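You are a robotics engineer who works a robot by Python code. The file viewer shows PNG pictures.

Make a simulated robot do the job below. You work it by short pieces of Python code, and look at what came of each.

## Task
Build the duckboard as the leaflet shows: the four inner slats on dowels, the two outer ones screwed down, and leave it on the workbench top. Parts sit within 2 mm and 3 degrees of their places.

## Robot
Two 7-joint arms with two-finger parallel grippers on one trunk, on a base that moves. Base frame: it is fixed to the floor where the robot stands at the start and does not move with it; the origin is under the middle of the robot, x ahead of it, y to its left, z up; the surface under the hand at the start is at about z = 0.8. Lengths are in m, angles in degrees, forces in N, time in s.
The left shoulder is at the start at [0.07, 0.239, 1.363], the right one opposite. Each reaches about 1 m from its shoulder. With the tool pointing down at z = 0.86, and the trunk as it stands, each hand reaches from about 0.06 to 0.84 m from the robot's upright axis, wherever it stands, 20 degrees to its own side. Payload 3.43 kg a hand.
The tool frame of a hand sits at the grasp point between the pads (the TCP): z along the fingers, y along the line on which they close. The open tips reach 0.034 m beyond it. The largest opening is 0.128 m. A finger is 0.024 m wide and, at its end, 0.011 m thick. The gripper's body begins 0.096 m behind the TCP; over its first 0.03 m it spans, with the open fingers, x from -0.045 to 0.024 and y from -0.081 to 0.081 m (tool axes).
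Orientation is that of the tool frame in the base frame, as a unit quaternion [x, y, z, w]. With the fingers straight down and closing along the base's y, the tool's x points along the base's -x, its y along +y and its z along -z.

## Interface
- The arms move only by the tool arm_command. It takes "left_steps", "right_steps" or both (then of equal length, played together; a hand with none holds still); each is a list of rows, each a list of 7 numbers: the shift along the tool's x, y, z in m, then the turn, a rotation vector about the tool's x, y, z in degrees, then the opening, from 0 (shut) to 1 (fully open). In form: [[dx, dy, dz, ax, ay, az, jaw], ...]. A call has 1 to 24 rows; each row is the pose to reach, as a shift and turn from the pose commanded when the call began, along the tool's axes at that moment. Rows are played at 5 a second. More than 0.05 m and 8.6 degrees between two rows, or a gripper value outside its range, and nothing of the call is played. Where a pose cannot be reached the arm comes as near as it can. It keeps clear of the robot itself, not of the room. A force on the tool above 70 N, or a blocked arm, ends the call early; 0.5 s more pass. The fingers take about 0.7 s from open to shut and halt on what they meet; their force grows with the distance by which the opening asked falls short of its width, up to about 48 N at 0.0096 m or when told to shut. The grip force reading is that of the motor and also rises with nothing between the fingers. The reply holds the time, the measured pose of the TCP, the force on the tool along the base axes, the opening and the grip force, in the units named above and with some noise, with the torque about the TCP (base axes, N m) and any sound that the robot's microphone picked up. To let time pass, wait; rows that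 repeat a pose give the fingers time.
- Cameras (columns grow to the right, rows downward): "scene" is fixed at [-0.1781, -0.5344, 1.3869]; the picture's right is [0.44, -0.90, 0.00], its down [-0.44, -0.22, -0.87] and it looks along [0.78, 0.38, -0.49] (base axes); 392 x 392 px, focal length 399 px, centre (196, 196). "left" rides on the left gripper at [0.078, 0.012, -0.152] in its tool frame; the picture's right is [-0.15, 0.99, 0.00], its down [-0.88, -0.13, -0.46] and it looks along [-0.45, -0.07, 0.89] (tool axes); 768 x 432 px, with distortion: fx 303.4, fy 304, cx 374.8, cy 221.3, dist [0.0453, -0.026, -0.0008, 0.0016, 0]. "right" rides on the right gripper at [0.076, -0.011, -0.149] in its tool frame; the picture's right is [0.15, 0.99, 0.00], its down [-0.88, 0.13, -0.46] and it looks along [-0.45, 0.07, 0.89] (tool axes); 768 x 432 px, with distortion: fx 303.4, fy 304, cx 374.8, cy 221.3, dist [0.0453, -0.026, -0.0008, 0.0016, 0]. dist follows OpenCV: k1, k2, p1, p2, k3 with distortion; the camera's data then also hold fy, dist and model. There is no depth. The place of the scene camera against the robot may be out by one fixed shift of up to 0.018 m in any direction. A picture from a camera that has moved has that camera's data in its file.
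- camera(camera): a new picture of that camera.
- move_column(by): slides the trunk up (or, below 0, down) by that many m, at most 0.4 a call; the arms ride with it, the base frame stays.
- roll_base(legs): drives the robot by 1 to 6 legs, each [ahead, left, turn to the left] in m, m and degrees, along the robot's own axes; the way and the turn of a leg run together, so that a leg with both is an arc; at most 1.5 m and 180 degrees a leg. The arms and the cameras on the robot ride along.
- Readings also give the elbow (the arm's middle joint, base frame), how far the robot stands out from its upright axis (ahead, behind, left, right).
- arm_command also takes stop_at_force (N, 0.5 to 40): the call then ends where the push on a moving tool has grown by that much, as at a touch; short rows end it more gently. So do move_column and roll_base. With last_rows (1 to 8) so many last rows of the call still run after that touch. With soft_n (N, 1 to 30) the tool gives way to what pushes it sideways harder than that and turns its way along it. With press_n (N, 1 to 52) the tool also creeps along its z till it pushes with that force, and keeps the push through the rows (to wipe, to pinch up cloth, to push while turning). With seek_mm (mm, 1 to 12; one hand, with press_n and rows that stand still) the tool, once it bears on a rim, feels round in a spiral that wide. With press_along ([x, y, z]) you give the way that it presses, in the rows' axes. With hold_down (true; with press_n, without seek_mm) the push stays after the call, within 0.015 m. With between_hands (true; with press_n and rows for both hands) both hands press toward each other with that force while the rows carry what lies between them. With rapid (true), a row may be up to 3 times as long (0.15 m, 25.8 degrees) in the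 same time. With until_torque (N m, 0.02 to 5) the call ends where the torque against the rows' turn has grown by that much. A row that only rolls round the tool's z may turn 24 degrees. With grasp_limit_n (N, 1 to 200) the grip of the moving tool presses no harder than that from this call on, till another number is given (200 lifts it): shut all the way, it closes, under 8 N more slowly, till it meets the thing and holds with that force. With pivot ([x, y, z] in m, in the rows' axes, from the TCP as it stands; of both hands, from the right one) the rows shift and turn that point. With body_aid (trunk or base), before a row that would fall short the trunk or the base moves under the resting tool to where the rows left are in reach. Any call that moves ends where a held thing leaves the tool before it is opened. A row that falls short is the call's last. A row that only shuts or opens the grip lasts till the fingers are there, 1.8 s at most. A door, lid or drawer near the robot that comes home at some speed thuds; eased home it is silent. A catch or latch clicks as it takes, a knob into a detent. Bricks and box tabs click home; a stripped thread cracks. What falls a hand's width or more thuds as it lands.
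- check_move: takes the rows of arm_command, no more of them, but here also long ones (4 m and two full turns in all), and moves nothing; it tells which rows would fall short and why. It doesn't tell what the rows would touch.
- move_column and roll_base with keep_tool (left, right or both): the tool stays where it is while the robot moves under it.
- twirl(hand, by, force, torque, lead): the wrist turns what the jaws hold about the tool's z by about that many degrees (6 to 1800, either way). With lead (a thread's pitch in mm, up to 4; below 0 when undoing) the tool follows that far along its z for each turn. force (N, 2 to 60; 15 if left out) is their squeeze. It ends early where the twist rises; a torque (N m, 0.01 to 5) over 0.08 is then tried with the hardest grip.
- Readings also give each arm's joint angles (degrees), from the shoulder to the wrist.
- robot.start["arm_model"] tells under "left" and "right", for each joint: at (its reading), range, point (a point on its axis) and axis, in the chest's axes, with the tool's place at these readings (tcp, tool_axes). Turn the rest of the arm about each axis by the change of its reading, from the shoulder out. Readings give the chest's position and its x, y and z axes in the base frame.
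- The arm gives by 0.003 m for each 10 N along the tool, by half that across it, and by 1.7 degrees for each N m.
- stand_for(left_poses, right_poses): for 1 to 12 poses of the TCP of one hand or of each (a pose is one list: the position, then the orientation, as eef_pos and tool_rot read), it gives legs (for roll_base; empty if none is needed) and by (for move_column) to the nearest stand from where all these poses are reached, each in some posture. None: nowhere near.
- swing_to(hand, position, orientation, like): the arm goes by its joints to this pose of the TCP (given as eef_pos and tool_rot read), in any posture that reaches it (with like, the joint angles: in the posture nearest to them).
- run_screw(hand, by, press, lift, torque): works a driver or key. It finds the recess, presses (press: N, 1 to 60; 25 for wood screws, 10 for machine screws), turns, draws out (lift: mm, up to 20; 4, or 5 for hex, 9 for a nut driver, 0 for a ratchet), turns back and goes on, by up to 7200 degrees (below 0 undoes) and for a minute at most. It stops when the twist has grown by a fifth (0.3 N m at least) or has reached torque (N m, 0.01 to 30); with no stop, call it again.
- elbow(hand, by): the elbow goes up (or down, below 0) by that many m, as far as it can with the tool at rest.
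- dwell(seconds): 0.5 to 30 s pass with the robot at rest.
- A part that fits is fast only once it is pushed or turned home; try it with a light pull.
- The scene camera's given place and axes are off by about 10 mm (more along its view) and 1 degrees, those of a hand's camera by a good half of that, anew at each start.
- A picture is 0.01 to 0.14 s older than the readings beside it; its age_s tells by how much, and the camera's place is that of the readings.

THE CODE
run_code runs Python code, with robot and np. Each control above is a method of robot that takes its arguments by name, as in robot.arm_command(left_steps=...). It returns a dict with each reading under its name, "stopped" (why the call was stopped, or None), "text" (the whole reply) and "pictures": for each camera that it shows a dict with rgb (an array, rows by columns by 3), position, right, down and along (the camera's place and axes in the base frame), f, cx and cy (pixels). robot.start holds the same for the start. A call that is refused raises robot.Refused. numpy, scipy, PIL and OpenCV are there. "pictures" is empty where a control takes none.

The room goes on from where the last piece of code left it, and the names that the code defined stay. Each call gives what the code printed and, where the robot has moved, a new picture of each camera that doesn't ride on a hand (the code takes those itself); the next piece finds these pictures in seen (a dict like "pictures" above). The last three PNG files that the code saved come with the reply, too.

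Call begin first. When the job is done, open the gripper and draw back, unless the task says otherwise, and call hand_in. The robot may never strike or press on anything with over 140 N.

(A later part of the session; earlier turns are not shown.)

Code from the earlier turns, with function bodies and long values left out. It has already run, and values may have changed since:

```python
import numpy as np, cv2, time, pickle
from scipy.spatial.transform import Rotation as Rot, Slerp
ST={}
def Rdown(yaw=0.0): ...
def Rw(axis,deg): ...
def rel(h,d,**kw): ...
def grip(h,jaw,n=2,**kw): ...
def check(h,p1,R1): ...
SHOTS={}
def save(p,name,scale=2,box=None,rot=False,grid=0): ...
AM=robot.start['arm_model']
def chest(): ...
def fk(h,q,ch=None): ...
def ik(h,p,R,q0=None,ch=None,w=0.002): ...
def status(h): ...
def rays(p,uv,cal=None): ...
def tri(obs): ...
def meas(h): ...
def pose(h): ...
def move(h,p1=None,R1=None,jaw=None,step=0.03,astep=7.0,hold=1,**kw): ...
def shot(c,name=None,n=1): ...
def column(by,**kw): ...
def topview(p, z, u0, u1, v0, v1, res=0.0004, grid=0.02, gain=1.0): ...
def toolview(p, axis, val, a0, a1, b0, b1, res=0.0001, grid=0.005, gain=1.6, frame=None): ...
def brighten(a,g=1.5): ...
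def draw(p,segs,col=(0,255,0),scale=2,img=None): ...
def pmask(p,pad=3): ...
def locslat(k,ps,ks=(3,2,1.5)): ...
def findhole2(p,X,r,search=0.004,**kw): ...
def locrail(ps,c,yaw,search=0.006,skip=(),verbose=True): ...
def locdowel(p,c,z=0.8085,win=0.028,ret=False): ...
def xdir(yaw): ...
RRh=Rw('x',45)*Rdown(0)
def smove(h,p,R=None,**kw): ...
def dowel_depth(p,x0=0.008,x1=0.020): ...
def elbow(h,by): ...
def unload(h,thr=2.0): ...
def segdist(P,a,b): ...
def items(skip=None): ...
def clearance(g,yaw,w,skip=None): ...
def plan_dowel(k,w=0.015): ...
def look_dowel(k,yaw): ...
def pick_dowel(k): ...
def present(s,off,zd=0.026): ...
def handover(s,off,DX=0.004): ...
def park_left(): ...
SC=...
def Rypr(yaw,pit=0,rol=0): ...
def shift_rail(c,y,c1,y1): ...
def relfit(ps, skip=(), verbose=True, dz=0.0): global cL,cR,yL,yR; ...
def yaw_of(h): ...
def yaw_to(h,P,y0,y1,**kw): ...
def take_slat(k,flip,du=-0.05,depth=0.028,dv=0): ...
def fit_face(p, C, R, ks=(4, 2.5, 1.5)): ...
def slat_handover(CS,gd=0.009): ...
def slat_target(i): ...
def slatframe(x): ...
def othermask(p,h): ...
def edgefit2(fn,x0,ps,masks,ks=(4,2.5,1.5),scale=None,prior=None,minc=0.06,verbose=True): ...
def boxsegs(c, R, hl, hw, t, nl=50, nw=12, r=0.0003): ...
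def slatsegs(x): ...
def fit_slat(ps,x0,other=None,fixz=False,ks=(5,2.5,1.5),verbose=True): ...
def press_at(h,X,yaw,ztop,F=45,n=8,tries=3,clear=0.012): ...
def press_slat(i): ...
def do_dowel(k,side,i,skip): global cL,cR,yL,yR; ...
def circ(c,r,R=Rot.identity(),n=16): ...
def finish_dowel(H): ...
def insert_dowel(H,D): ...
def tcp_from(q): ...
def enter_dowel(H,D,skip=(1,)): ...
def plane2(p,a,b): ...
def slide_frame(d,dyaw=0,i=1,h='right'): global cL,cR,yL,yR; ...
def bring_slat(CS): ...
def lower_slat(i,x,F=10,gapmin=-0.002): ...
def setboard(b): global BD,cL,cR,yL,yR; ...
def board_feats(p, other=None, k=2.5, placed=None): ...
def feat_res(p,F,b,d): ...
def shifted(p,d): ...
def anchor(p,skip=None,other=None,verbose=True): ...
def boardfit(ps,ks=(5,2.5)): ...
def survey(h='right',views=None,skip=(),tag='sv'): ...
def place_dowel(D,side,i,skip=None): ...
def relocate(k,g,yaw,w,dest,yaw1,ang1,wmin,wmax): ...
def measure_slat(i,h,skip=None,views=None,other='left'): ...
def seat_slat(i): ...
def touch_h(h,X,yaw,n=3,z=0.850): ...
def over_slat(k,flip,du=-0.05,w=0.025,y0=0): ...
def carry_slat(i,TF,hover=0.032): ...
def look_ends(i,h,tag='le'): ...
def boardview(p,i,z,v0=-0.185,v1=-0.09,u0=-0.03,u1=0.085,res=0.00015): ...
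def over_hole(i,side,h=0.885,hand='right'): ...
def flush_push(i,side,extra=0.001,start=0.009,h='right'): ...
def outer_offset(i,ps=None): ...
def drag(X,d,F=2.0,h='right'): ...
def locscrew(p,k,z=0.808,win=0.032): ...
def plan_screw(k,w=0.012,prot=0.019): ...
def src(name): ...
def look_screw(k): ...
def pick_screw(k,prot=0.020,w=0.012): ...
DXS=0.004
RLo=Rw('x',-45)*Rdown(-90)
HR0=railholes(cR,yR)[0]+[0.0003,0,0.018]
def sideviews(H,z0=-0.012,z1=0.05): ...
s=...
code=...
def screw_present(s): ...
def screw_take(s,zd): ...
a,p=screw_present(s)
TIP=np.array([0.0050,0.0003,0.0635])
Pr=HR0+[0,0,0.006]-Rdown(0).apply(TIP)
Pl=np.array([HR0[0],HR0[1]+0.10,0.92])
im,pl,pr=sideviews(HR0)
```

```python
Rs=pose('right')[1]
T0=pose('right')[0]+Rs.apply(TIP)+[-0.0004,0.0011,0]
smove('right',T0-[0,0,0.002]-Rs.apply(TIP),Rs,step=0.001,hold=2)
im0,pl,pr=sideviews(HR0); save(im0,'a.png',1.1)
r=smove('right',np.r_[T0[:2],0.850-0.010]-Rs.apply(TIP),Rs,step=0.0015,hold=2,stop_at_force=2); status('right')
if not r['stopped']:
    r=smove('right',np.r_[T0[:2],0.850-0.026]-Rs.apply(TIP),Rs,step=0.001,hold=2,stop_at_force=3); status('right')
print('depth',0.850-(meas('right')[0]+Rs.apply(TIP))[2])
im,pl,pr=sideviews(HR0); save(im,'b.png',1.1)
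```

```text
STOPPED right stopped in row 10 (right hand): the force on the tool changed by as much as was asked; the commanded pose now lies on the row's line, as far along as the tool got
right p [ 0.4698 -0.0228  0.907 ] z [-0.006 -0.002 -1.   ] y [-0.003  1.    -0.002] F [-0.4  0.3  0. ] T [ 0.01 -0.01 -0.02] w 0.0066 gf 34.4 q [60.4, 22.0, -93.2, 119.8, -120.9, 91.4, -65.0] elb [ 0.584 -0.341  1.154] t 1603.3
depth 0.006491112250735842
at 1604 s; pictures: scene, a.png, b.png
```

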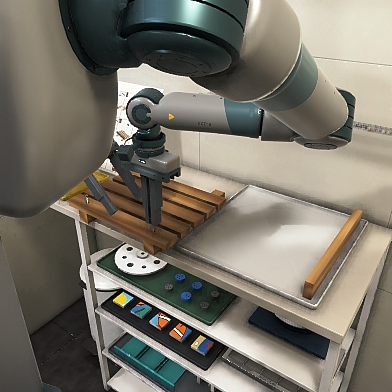

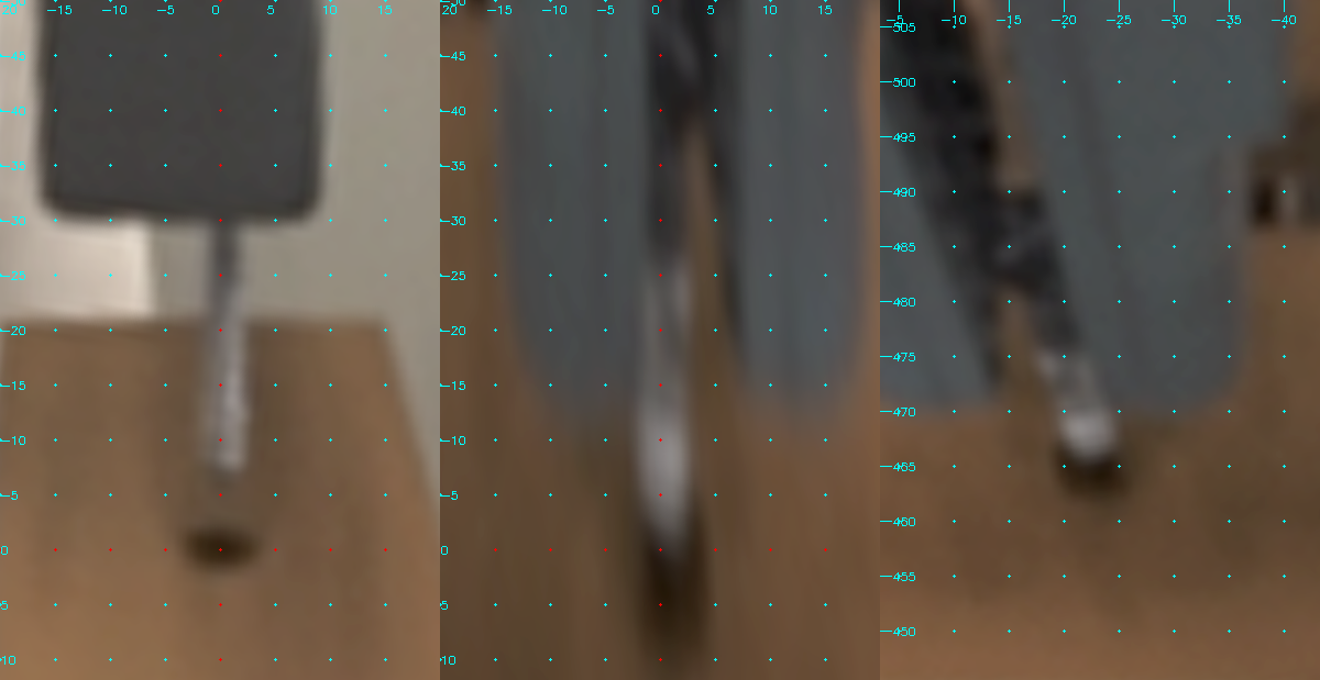

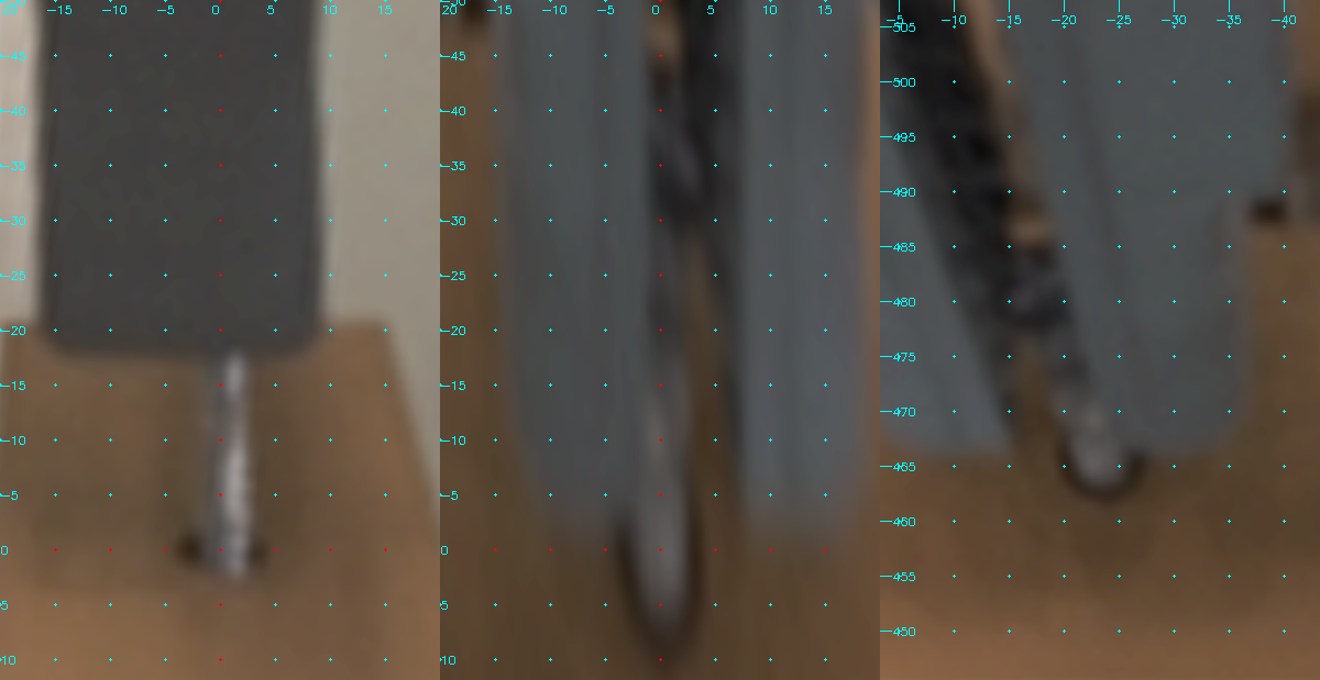

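```python
P0,Rs=pose('right')
r=smove('right',P0+[0.0005,0,-0.003],Rs,step=0.0007,hold=2,stop_at_force=3); status('right')
if not r['stopped']:
    r=smove('right',P0+[0.0005,0,-0.019],Rs,step=0.001,hold=2,stop_at_force=3); status('right')
print('depth',0.850-(meas('right')[0]+Rs.apply(TIP))[2])
im,pl,pr=sideviews(HR0); save(im,'b.png',1.1)
```

```text
right p [ 0.471  -0.0226  0.9042] z [-0.005 -0.002 -1.   ] y [-0.004  1.    -0.002] F [-0.5 -0.6  0.7] T [-0.01 -0.03 -0.01] w 0.0066 gf 34.4 q [60.2, 22.0, -93.3, 119.5, -121.1, 91.2, -65.2] elb [ 0.582 -0.34   1.154] t 1605.9
STOPPED right stopped in row 14 (right hand): the force on the tool changed by as much as was asked; the commanded pose now lies on the row's line, as far along as the tool got
right p [ 0.4693 -0.0235  0.8923] z [ 0.002  0.002 -1.   ] y [-0.003  1.     0.002] F [ 0.5 -0.8 -0.4] T [-0.03 -0.01  0.  ] w 0.0066 gf 33.8 q [59.3, 22.0, -94.2, 118.8, -122.8, 90.3, -65.4] elb [ 0.582 -0.341  1.146] t 1609.3
depth 0.021170325256913314
at 1610 s; pictures: scene, b.png
```

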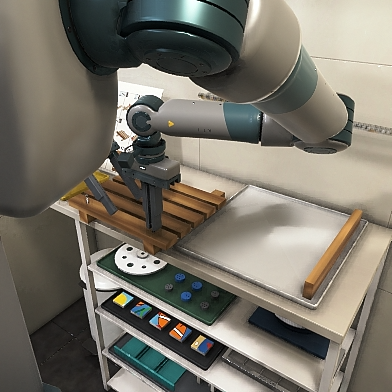

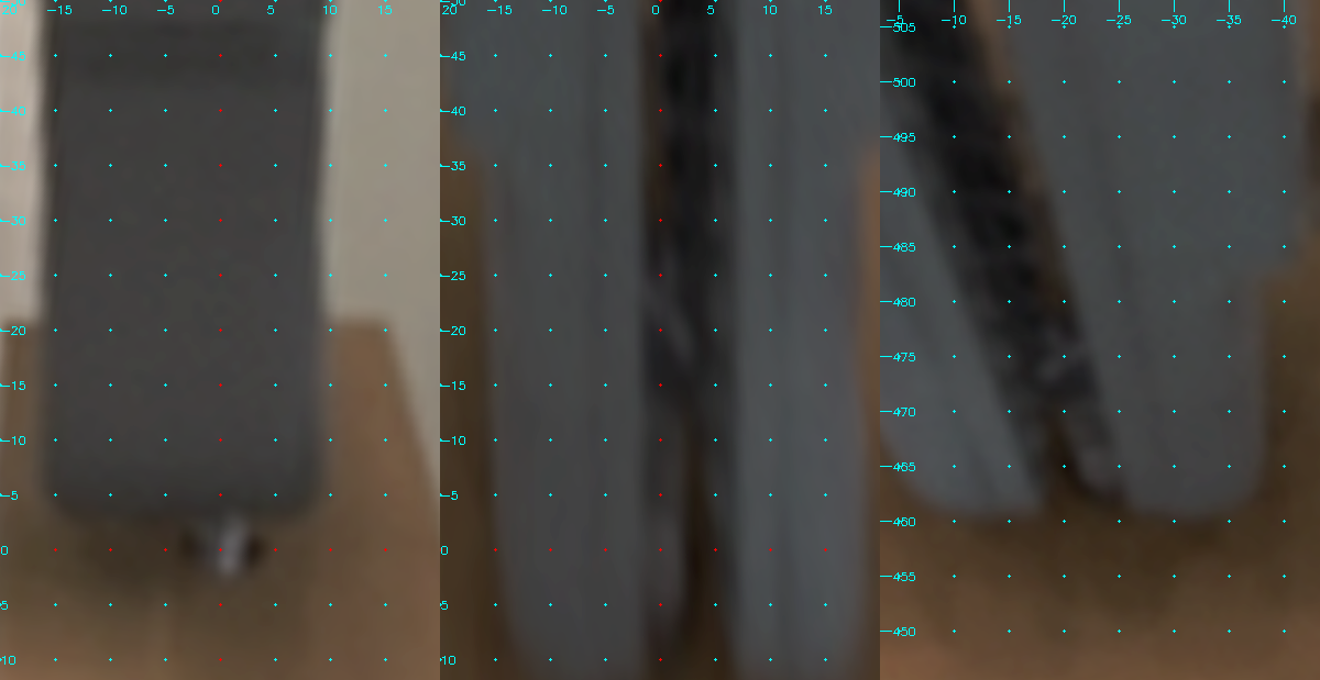

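```python
grip('right',0.2,n=4)
rel('right',[0,0,0.04],step=0.008,hold=2)
im,pl,pr=sideviews(HR0); save(im,'b.png',1.1); status('right')
smove('right',[0.50,-0.12,0.98],Rdown(0))
smove('left',[0.50,0.22,0.98],RLo); smove('left',[0.53,0.33,0.99],Rdown(-45)); smove('left',[0.55,0.42,1.0],Rdown(0))
for yaw in (-90,-45,0,45,90,135):
    for P in ([0.5255,0.602,1.06],[0.5255,0.602,0.965],[0.6115,0.5995,1.06],[0.6115,0.5995,0.965]):
        q,e,ea,pts=ik('left',np.array(P),Rdown(yaw)); print(yaw,P,q.round(0),round(e,4),'elbow',pts[3].round(3),pts[4].round(3))
print(AM['left']['range'])
```

```text
right p [ 0.4692 -0.0228  0.9328] z [ 0.001  0.002 -1.   ] y [-0.004  1.     0.002] F [0.8 0.  0.8] T [ 0.02  0.01 -0.01] w 0.0254 gf 0.1 q [62.4, 21.9, -91.8, 122.2, -118.4, 93.4, -63.4] elb [ 0.593 -0.337  1.164] t 1614.2
-90 [0.5255, 0.602, 1.06] [ 87.  60. -97.  73.  91. -80. -94.] 0.0 elbow [0.197 0.547 1.353] [0.301 0.587 1.336]
-90 [0.5255, 0.602, 0.965] [ 78.  57. -99.  68.  91. -71. -96.] 0.0 elbow [0.213 0.537 1.312] [0.311 0.58  1.277]
-90 [0.6115, 0.5995, 1.06] [  86.   46.  -95.   52.   93.  -82. -101.] 0.0 elbow [0.291 0.503 1.343] [0.389 0.556 1.329]
-90 [0.6115, 0.5995, 0.965] [  77.   42.  -95.   44.   93.  -74. -105.] 0.0 elbow [0.306 0.486 1.292] [0.399 0.544 1.264]
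-45 [0.5255, 0.602, 1.06] [ 87.  60. -98.  73.  92. -80. -49.] 0.0 elbow [0.197 0.547 1.354] [0.301 0.587 1.336]
-45 [0.5255, 0.602, 0.965] [ 78.  57. -99.  68.  91. -71. -51.] 0.0 elbow [0.213 0.537 1.313] [0.311 0.58  1.277]
-45 [0.6115, 0.5995, 1.06] [ 86.  46. -95.  52.  93. -82. -56.] 0.0 elbow [0.291 0.503 1.344] [0.389 0.556 1.33 ]
-45 [0.6115, 0.5995, 0.965] [ 77.  42. -95.  44.  93. -74. -60.] 0.0 elbow [0.307 0.486 1.293] [0.399 0.544 1.265]
0 [0.5255, 0.602, 1.06] [ 87.  60. -98.  73.  92. -80.  -4.] 0.0 elbow [0.197 0.547 1.354] [0.301 0.587 1.336]
0 [0.5255, 0.602, 0.965] [ 79.  57. -99.  68.  91. -70.  -6.] 0.0 elbow [0.213 0.537 1.313] [0.311 0.58  1.278]
0 [0.6115, 0.5995, 1.06] [ 86.  46. -96.  52.  93. -81. -11.] 0.0 elbow [0.291 0.503 1.345] [0.389 0.556 1.33 ]
0 [0.6115, 0.5995, 0.965] [ 77.  42. -95.  44.  93. -74. -15.] 0.0 elbow [0.307 0.486 1.294] [0.399 0.544 1.265]
45 [0.5255, 0.602, 1.06] [ 87.  60. -98.  73.  92. -80.  41.] 0.0 elbow [0.197 0.547 1.355] [0.301 0.587 1.337]
45 [0.5255, 0.602, 0.965] [ 79.  57. -99.  68.  91. -70.  39.] 0.0 elbow [0.213 0.537 1.313] [0.311 0.58  1.278]
45 [0.6115, 0.5995, 1.06] [ 86.  46. -96.  52.  94. -81.  34.] 0.0 elbow [0.291 0.503 1.345] [0.39  0.556 1.331]
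45 [0.6115, 0.5995, 0.965] [ 78.  42. -96.  44.  94. -74.  30.] 0.0 elbow [0.307 0.486 1.294] [0.399 0.544 1.266]
90 [0.5255, 0.602, 1.06] [ 88.  60. -99.  73.  92. -80.  86.] 0.0 elbow [0.197 0.547 1.356] [0.301 0.587 1.337]
90 [0.5255, 0.602, 0.965] [  79.   57. -100.   68.   91.  -70.   84.] 0.0 elbow [0.213 0.537 1.314] [0.311 0.58  1.278]
90 [0.6115, 0.5995, 1.06] [ 86.  46. -97.  52.  94. -81.  79.] 0.0 elbow [0.291 0.503 1.347] [0.39  0.556 1.332]
90 [0.6115, 0.5995, 0.965] [ 78.  42. -97.  44.  94. -73.  75.] 0.0 elbow [0.307 0.486 1.295] [0.399 0.544 1.267]
135 [0.5255, 0.602, 1.06] [ 88.  60. -99.  73.  92. -79. 131.] 0.0 elbow [0.197 0.547 1.357] [0.301 0.587 1.338]
135 [0.5255, 0.602, 0.965] [  79.   57. -100.   68.   92.  -70.  129.] 0.0 elbow [0.214 0.537 1.315] [0.311 0.58  1.279]
135 [0.6115, 0.5995, 1.06] [ 87.  46. -98.  52.  95. -81. 124.] 0.0 elbow [0.292 0.503 1.348] [0.39  0.556 1.333]
135 [0.6115, 0.5995, 0.965] [ 78.  42. -97.  44.  95. -73. 120.] 0.0 elbow [0.308 0.486 1.297] [0.4   0.544 1.268]
[[-66.0, 170.0], [-23.0, 147.0], [-147.0, 147.0], [2.0, 144.0], [-164.0, 164.0], [-115.0, 115.0], [-172.0, 172.0]]
at 1622 s; pictures: scene, b.png
```

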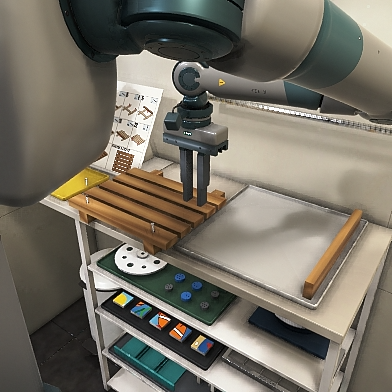

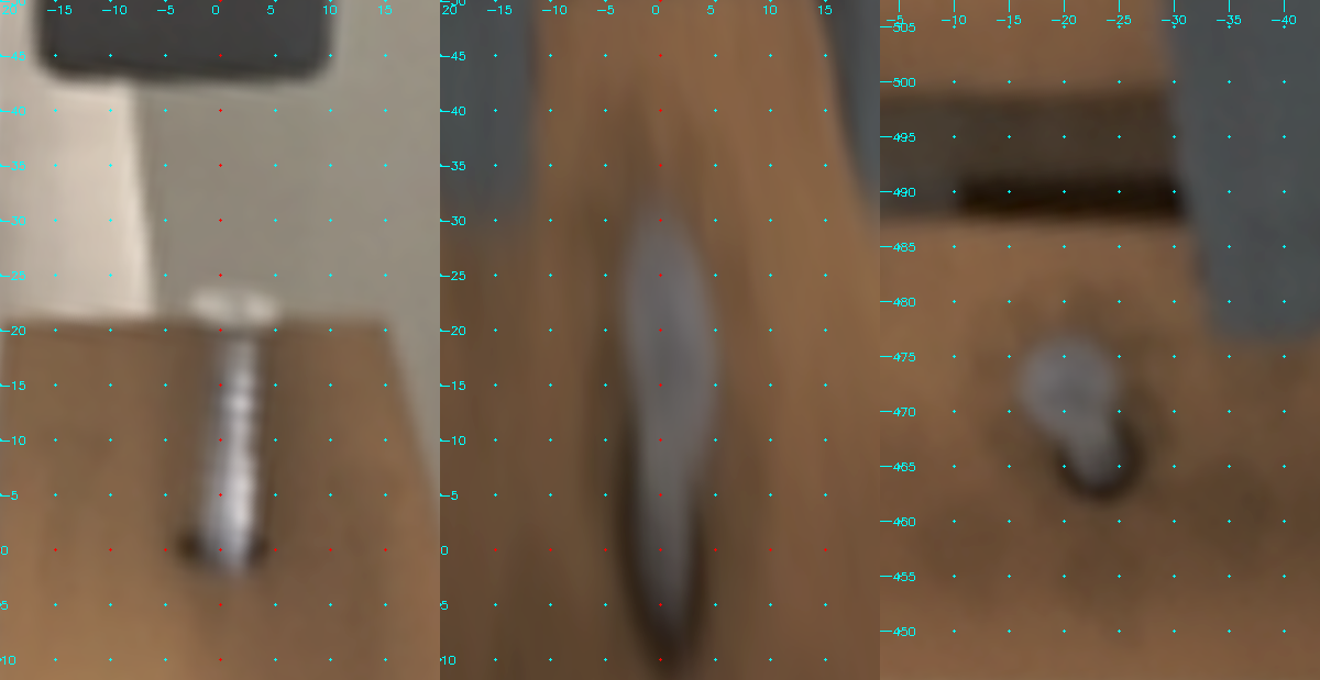

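```python
Rv=Rw('x',75)*Rdown(0)
smove('right',[0.50,-0.05,1.05],RRh); 
smove('right',[0.47,0.02,1.10],Rw('z',15)*Rv,jaw=1.0,hold=2); p1=shot('right','wall1',n=2); status('right')
smove('right',[0.50,0.05,1.0],Rw('z',15)*Rv,jaw=1.0,hold=2)
smove('right',[0.60,0.10,1.0],Rw('z',25)*Rv,jaw=1.0,hold=2); p2=shot('right','wall2',n=2); status('right')
save(p1,'a.png',1.8); save(p2,'b.png',1.8)
```

```text
right p [0.4697 0.0206 1.1006] z [-0.25   0.933 -0.258] y [-0.067  0.249  0.966] F [ 0.2  0.2 -0.5] T [-0.03 -0.01 -0.05] w 0.1283 gf 0.0 q [52.9, 49.2, -82.7, 128.9, -87.9, 16.3, -125.7] elb [ 0.532 -0.541  1.191] t 1626.1
right p [0.5993 0.0998 0.9997] z [-0.408  0.876 -0.258] y [-0.107  0.234  0.966] F [0.2 0.7 0. ] T [-0.02  0.03 -0.03] w 0.1283 gf 0.0 q [44.1, 27.8, -63.6, 85.0, -56.6, 50.1, -170.9] elb [ 0.528 -0.406  1.097] t 1629.6
at 1630 s; pictures: scene, a.png, b.png
```

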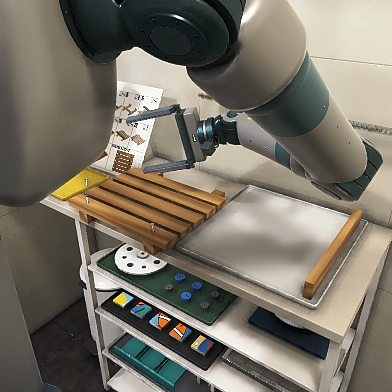

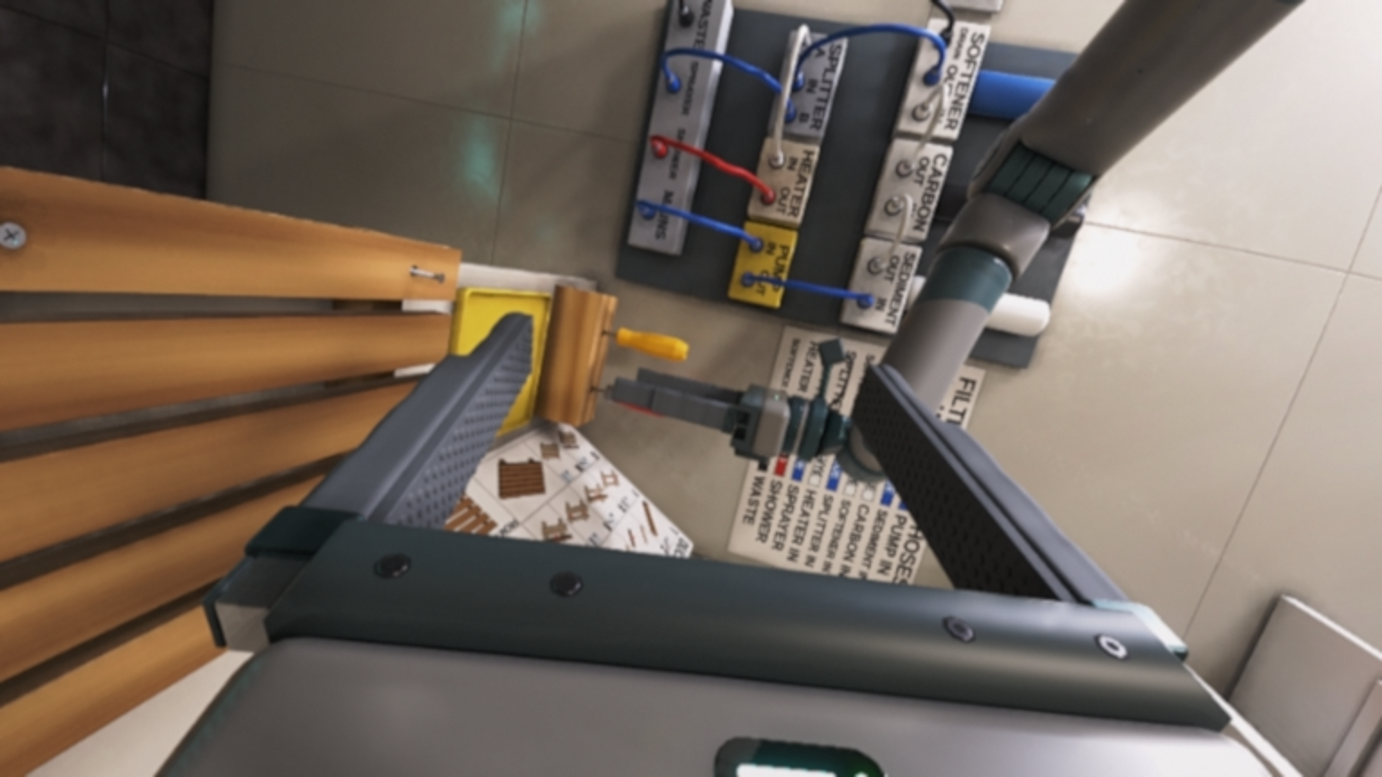

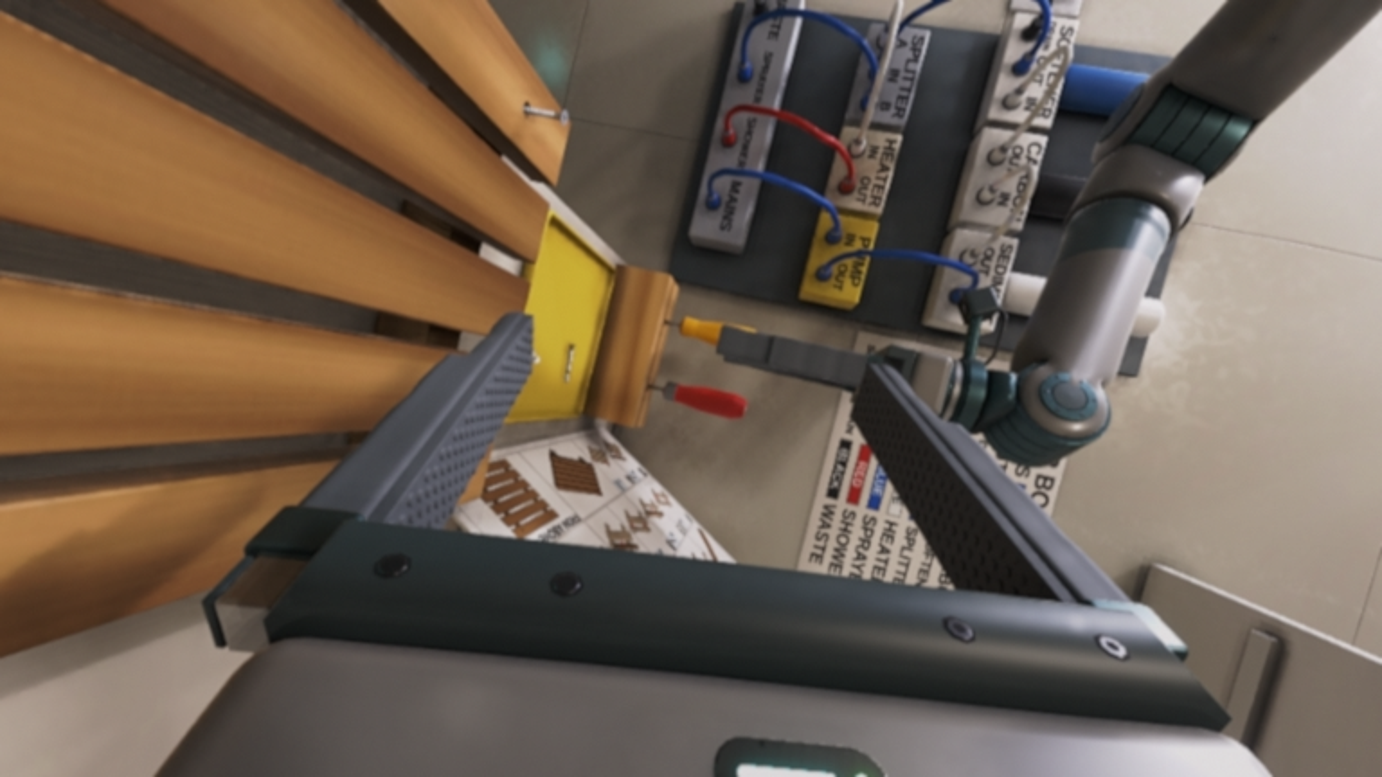

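```python
def T2(a,b): 
    X,e=tri([(p1,np.array(a)/1.8),(p2,np.array(b)/1.8)]); return X.round(3),np.round(np.abs(e).max(),1)
for n,a,b in [('sed IN',(866,300),(957,297)),('pump OUT',(748,281),(824,272)),('sed corner',(842,322),(922,324)),('filter end',(1040,315),(1155,316)),('panel corner',(1028,368),(1137,377)),('panel low',(615,276),(668,274)),('hose mid',(810,291),(900,254)),('pump corner',(728,297),(799,299)),('sed OUT',(875,266),(970,259)),('soft OUT',(933,76),(1022,66)),('mains hose',(700,224),(770,179)),('sign',(784,326),(858,331)),('red top',(0,0),(0,0))][:-1]:
    print(n,*T2(a,b))
```

```text
sed IN [0.4   0.692 1.225] 0.2
pump OUT [0.408 0.669 1.053] 0.3
sed corner [0.436 0.733 1.203] 0.5
filter end [0.373 0.699 1.454] 0.8
panel corner [0.445 0.736 1.476] 0.1
panel low [0.444 0.721 0.835] 0.2
hose mid [0.403 0.561 1.131] 4.3
pump corner [0.439 0.715 1.028] 0.7
sed OUT [0.353 0.675 1.223] 0.5
soft OUT [0.106 0.68  1.224] 0.1
mains hose [0.352 0.551 0.975] 5.4
sign [0.463 0.736 1.121] 0.2
at 1630 s; pictures: none, as the robot has not moved
```

```python
def onplane(p,uv,ax,val):
    o,D=rays(p,uv); D=D[0]; return o+D*(val-o[ax])/D[ax]
for uv in [(824,272),(835,262),(860,256),(900,254),(940,259),(968,270),(975,283),(957,297)]:
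    print(uv,onplane(p2,np.array(uv)/1.8,0,0.404).round(3))
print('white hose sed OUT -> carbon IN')
for uv in [(970,259),(1000,235),(1012,215),(1003,195),(985,195)]:
    print(uv,onplane(p2,np.array(uv)/1.8,2,1.224).round(3))
print(src('elbow')[1]); print(src('fk')[1])
status('left')
```

```text
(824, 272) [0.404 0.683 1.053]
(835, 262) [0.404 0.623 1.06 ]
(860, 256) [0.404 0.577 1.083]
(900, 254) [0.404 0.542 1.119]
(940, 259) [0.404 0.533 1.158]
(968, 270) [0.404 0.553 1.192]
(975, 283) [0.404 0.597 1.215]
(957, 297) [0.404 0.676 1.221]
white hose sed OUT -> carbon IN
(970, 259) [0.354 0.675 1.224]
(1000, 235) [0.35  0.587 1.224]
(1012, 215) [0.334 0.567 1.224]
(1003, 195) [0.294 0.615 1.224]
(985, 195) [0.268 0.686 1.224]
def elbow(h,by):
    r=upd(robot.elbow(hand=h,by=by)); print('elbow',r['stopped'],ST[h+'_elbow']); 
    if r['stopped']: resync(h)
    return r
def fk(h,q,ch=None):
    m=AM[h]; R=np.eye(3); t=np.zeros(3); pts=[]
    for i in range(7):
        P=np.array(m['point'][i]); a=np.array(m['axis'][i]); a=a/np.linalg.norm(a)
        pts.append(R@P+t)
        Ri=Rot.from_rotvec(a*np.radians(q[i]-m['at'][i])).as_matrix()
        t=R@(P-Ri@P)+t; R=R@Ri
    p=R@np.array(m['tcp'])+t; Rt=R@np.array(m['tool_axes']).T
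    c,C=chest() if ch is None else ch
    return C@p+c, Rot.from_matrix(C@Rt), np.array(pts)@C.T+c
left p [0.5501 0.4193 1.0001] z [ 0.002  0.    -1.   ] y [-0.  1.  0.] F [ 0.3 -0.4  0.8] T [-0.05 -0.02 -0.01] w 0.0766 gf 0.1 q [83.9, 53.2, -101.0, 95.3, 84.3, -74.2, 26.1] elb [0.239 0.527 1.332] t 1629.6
at 1630 s; pictures: none, as the robot has not moved
```

```python
code='''
HOSE=np.array([[0.404,0.683,1.053],[0.404,0.623,1.06],[0.404,0.577,1.083],[0.404,0.542,1.119],[0.404,0.533,1.158],[0.404,0.553,1.192],[0.404,0.597,1.215],[0.404,0.676,1.221],
 [0.354,0.675,1.224],[0.35,0.587,1.224],[0.334,0.567,1.224],[0.294,0.60,1.224],[0.25,0.60,1.224],[0.2,0.56,1.224],[0.15,0.60,1.224],[0.10,0.55,1.18],[0.10,0.53,1.13],[0.352,0.54,0.975],[0.352,0.57,1.03],[0.27,0.54,0.975],[0.2,0.55,1.05]])
def seg3(P,a,b):
    d=b-a; t=np.clip((P-a)@d/(d@d+1e-12),0,1); return np.linalg.norm(P-a-t[:,None]*d,axis=1)
def hoseclear(pts):
    c=min(seg3(HOSE,pts[2],pts[3]).min()-0.06,seg3(HOSE,pts[3],pts[4]).min()-0.06,seg3(HOSE,pts[4],pts[5]).min()-0.048)-0.005
    S=np.vstack([np.linspace(pts[3],pts[4],5),np.linspace(pts[4],pts[5],10)])
    d=np.linalg.norm(np.c_[np.maximum(S[:,0]-0.445,0),np.maximum(0.67-S[:,1],0),np.maximum(S[:,2]-1.48,0)],axis=1).min()-0.06
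    return round(c,3),round(d,3)
'''
open('lib43.py','w').write(code); exec(code)
c0,C0=chest(); print(c0, 'now',hoseclear(fk('left',ST['left_joint angles'])[2]))
for dz in (0,0.05,0.1,0.15,0.2):
    for P in ([0.5255,0.602,0.965],[0.6115,0.5995,0.965],[0.6115,0.5995,1.08]):
        q,e,ea,pts=ik('left',np.array(P),Rdown(90),ch=(c0+[0,0,dz],C0)); print(dz,P,q.round(0),round(e,4),'elbow',pts[3].round(3),pts[4].round(3),hoseclear(pts))
for q in ([74.5,49.4,-110.4,84.7,81,-57.2,76.5],[64.0,59.3,-95.6,91.9,126.2,-57.5,-97.3]): print(hoseclear(fk('left',q)[2]))
```

```text
[ 0.0759 -0.1104  1.3692] now (np.float64(0.031), np.float64(0.081))
0 [0.5255, 0.602, 0.965] [ 79.  57. -99.  67.  91. -70.  84.] 0.0 elbow [0.213 0.537 1.313] [0.311 0.58  1.278] (np.float64(-0.024), np.float64(0.016))
0 [0.6115, 0.5995, 0.965] [ 78.  42. -96.  44.  94. -73.  75.] 0.0 elbow [0.307 0.485 1.295] [0.399 0.543 1.266] (np.float64(0.009), np.float64(0.051))
0 [0.6115, 0.5995, 1.08] [ 88.  46. -97.  52.  94. -83.  79.] 0.0 elbow [0.29  0.504 1.356] [0.388 0.557 1.345] (np.float64(0.064), np.float64(0.041))
0.05 [0.5255, 0.602, 0.965] [  74.   54. -100.   63.   92.  -66.   82.] 0.0 elbow [0.225 0.528 1.338] [0.319 0.574 1.295] (np.float64(-0.014), np.float64(0.018))
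0.05 [0.6115, 0.5995, 0.965] [ 73.  38. -95.  37.  95. -70.  71.] 0.0 elbow [0.322 0.466 1.314] [0.408 0.53  1.279] (np.float64(0.025), np.float64(0.061))
0.05 [0.6115, 0.5995, 1.08] [ 84.  45. -97.  50.  94. -79.  78.] 0.0 elbow [0.295 0.499 1.381] [0.392 0.553 1.361] (np.float64(0.083), np.float64(0.044))
0.1 [0.5255, 0.602, 0.965] [ 69.  51. -99.  57.  93. -62.  79.] 0.0 elbow [0.24  0.515 1.359] [0.327 0.564 1.309] (np.float64(-0.005), np.float64(0.022))
0.1 [0.6115, 0.5995, 0.965] [ 68.  32. -93.  23.  96. -67.  63.] 0.0 elbow [0.348 0.429 1.327] [0.423 0.504 1.289] (np.float64(0.045), np.float64(0.078))
0.1 [0.6115, 0.5995, 1.08] [ 79.  43. -97.  46.  94. -75.  76.] 0.0 elbow [0.304 0.489 1.403] [0.397 0.546 1.377] (np.float64(0.1), np.float64(0.049))
0.15 [0.5255, 0.602, 0.965] [ 64.  46. -98.  48.  94. -58.  75.] 0.0 elbow [0.256 0.495 1.375] [0.337 0.551 1.321] (np.float64(0.004), np.float64(0.027))
0.15 [0.6115, 0.5995, 0.965] [ 64.  26. -90.  10.  97. -63.  56.] 0.0068 elbow [0.365 0.391 1.343] [0.429 0.473 1.301] (np.float64(0.066), np.float64(0.094))
0.15 [0.6115, 0.5995, 1.08] [ 75.  40. -96.  39.  95. -71.  73.] 0.0 elbow [0.317 0.473 1.423] [0.405 0.535 1.391] (np.float64(0.118), np.float64(0.057))
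0.2 [0.5255, 0.602, 0.965] [ 59.  40. -94.  35.  97. -56.  67.] 0.0 elbow [0.279 0.462 1.385] [0.35  0.528 1.328] (np.float64(0.014), np.float64(0.034))
0.2 [0.6115, 0.5995, 0.965] [ 60.  25. -91.  10.  99. -56.  56.] 0.018 elbow [0.356 0.382 1.367] [0.418 0.463 1.32 ] (np.float64(0.071), np.float64(0.096))
0.2 [0.6115, 0.5995, 1.08] [ 70.  34. -94.  28.  96. -68.  66.] 0.0 elbow [0.337 0.444 1.439] [0.417 0.515 1.401] (np.float64(0.131), np.float64(0.071))
(np.float64(-0.008), np.float64(0.097))
(np.float64(-0.036), np.float64(0.072))
at 1630 s; pictures: none, as the robot has not moved
```

```python
code='''
def smove(h,p,R=None,**kw):
    if R is None: R=pose(h)[1]
    q,e,ea,pts=ik(h,np.array(p,float),R)
    if h=='left':
        c=hoseclear(pts)
        if pts[3][1]>0.555 or c[0]<0.004 or c[1]<0.015: raise Exception('arm near wall %s %s'%(pts[3],c))
    if pts[3][2]<1.02: raise Exception('elbow low %s'%pts[3])
    t=check(h,p,R)
    if 'every row is in reach' not in t: raise Exception(t)
    r=move(h,p,R,**kw)
    if r['stopped'] and not kw.get('stop_at_force'): raise Exception(r['stopped'])
    e=ST[h+'_elbow']
    if e[2]<1.05 or (h=='left' and e[1]>0.545) or e[0]>0.72: print('!! elbow',h,e)
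    return r
def hc(): return hoseclear(fk('left',ST['left_joint angles'])[2])
'''
open('lib43.py','a').write(code); exec(code)
print(src('column')[1])
column(0.08); print(chest()[0]); status('left'); status('right')
smove('left',[0.59,0.44,1.08],Rdown(90)); print(hc())
smove('left',[0.6115,0.55,1.06],Rdown(90),jaw=0.5,hold=2); print(hc()); q1=shot('left','drv1',n=2)
smove('left',[0.6115,0.5995,1.06],Rdown(90),jaw=0.5,hold=2); print(hc()); q2=shot('left','drv2',n=2); q3=shot('right','drv3',n=2); status('left')
save(q1,'a.png',1.5); save(q2,'b.png',1.5); save(q3,'c.png',1.5)
```

```text
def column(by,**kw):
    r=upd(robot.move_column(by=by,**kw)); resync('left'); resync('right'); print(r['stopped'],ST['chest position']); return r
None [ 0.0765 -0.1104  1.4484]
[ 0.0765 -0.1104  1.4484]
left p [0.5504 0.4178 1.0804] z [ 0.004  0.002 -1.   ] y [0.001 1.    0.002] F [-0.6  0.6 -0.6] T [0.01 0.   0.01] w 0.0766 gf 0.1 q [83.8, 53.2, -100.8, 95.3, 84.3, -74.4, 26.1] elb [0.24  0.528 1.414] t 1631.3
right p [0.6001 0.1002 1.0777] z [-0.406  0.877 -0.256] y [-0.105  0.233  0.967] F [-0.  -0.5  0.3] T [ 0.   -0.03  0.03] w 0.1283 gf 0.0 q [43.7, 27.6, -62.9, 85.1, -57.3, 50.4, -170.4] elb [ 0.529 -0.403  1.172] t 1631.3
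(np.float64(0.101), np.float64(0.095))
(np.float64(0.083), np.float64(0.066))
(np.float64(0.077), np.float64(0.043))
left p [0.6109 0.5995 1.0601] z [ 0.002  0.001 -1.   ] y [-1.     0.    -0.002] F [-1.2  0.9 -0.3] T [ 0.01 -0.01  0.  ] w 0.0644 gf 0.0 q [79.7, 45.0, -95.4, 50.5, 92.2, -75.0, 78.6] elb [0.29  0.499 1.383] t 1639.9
at 1640 s; pictures: scene, a.png, b.png, c.png
```

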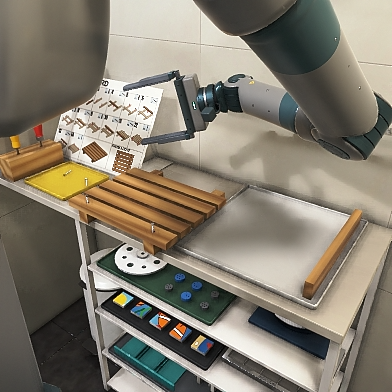

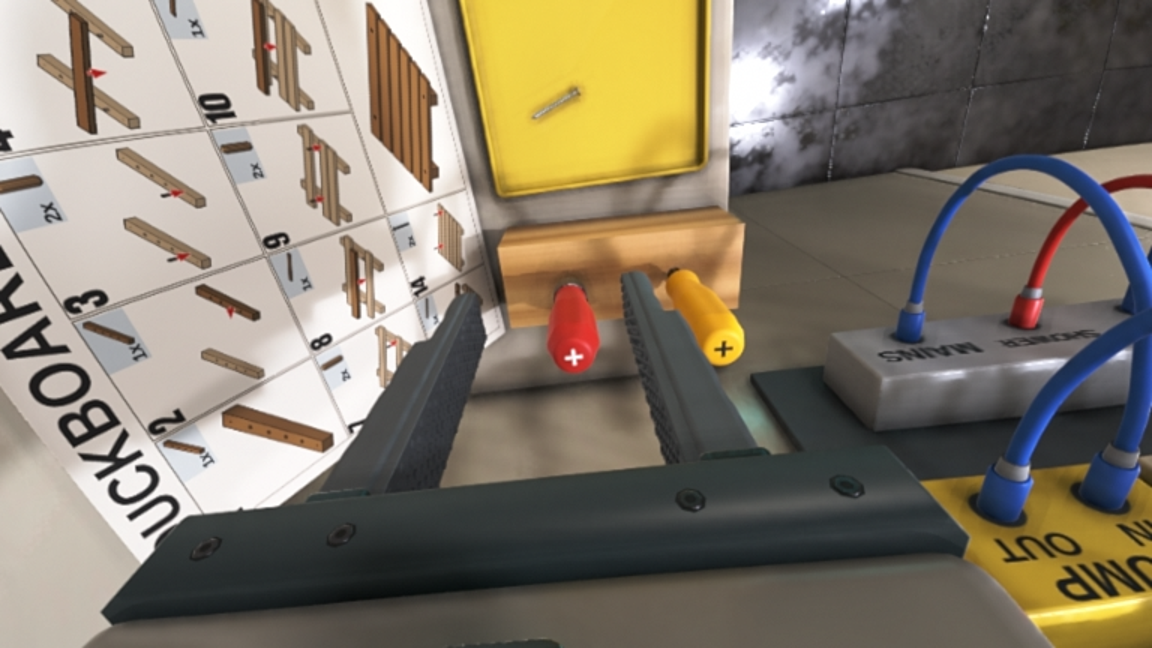

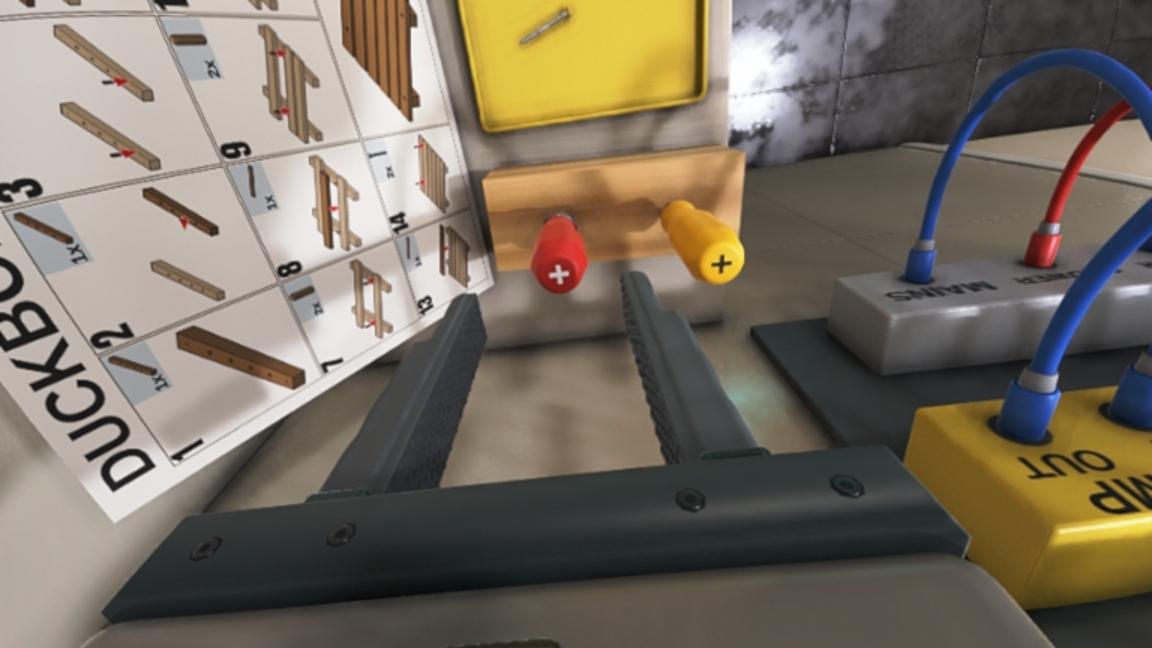

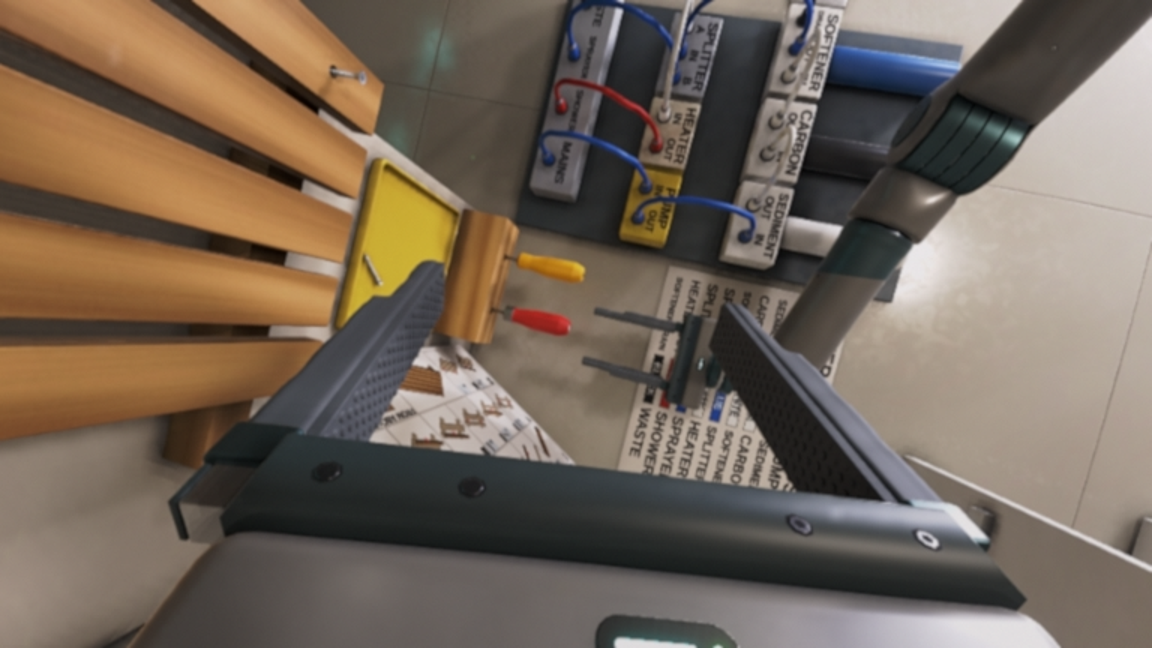

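```python
X,e=tri([(q1,(574/1.5,357/1.5)),(q2,(559/1.5,274/1.5)),(SHOTS['cl5'],(1124/1.5,291/1.5))]); print(X,e); DT=X
X,e=tri([(q1,(723/1.5,348.5/1.5)),(q2,(722/1.5,264/1.5))]); print(X,e)
a=topview(q2,DT[2],DT[0]-0.03,DT[0]+0.03,DT[1]-0.04,DT[1]+0.03,0.0001,0.005,1.2); save(a,'a.png',1)
F=(np.array([0.6115,0.5995,0.868]),Rdown(0))
ims=[toolview(pp,1,0,-0.03,0.03,-0.14,0.015,res=0.0002,grid=0.01,gain=1.2,frame=F) for pp in (q3,p2,SHOTS['scr'],SHOTS['cl5'])]
ims+=[toolview(pp,0,0,-0.03,0.03,-0.14,0.015,res=0.0002,grid=0.01,gain=1.2,frame=F) for pp in (SHOTS['cl1'],)]
save(np.hstack(ims),'b.png',1)
```

```text
[0.6069 0.5955 0.996 ] [array([ 0.29, -0.22]), array([-0.31,  0.22]), array([0.05, 0.03])]
[0.524  0.6016 0.9958] [array([ 0.52, -0.  ]), array([-0.57,  0.03])]
at 1640 s; pictures: a.png, b.png
```

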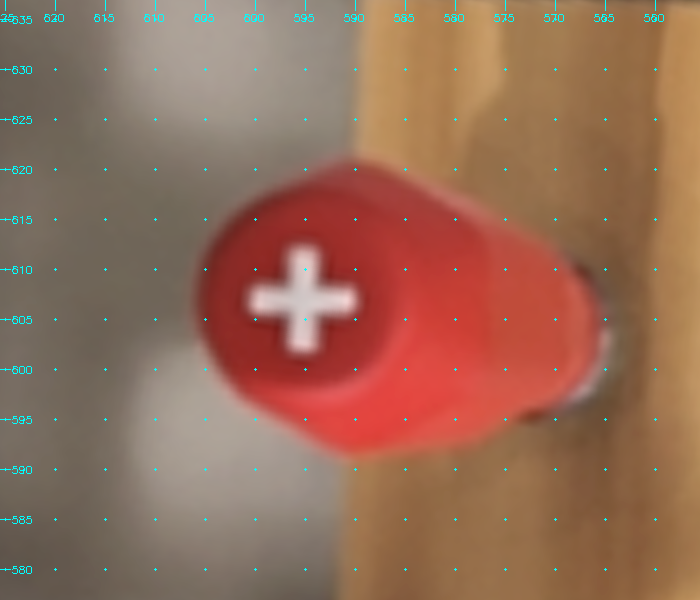

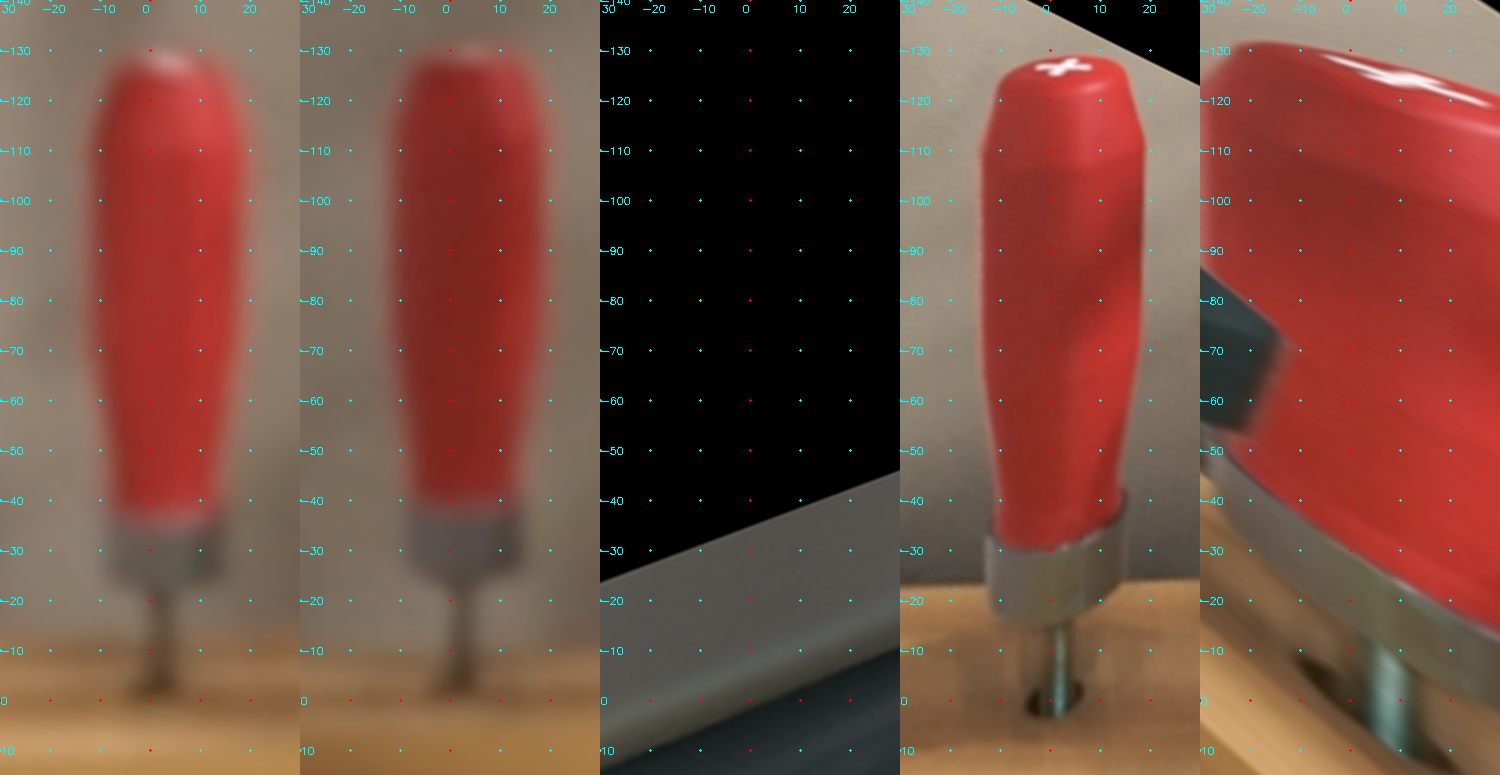

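```python
A0=np.array([0.6115,0.5995,0.81]); ax=(DT-A0)/np.linalg.norm(DT-A0)
def Ralign(ax):
    v=np.cross([0,0,1],ax); return Rot.from_rotvec(v/ (np.linalg.norm(v)+1e-12)*np.arcsin(np.linalg.norm(v)))
RD=Ralign(ax)*Rdown(90); GD=DT-ax*0.034; print(GD)
smove('left',GD+ax*0.08,RD,jaw=0.4,hold=2)
r=smove('left',GD,RD,step=0.005,hold=2,stop_at_force=3); status('left'); print(hc())
q=shot('left','drv4',n=2); save(q,'a.png',1.5)
q=shot('right','drv5',n=2); save(q,'b.png',4,box=(290,150,490,280))
```

```text
[0.6077 0.5962 0.962 ]
left p [0.6078 0.5966 0.962 ] z [ 0.026  0.021 -0.999] y [-1.    -0.    -0.026] F [-0.4 -0.4  0.2] T [0.   0.   0.03] w 0.0514 gf 0.0 q [70.4, 40.4, -94.2, 41.9, 91.9, -65.4, 74.7] elb [0.305 0.475 1.329] t 1644.7
(np.float64(0.029), np.float64(0.058))
at 1646 s; pictures: scene, a.png, b.png
```

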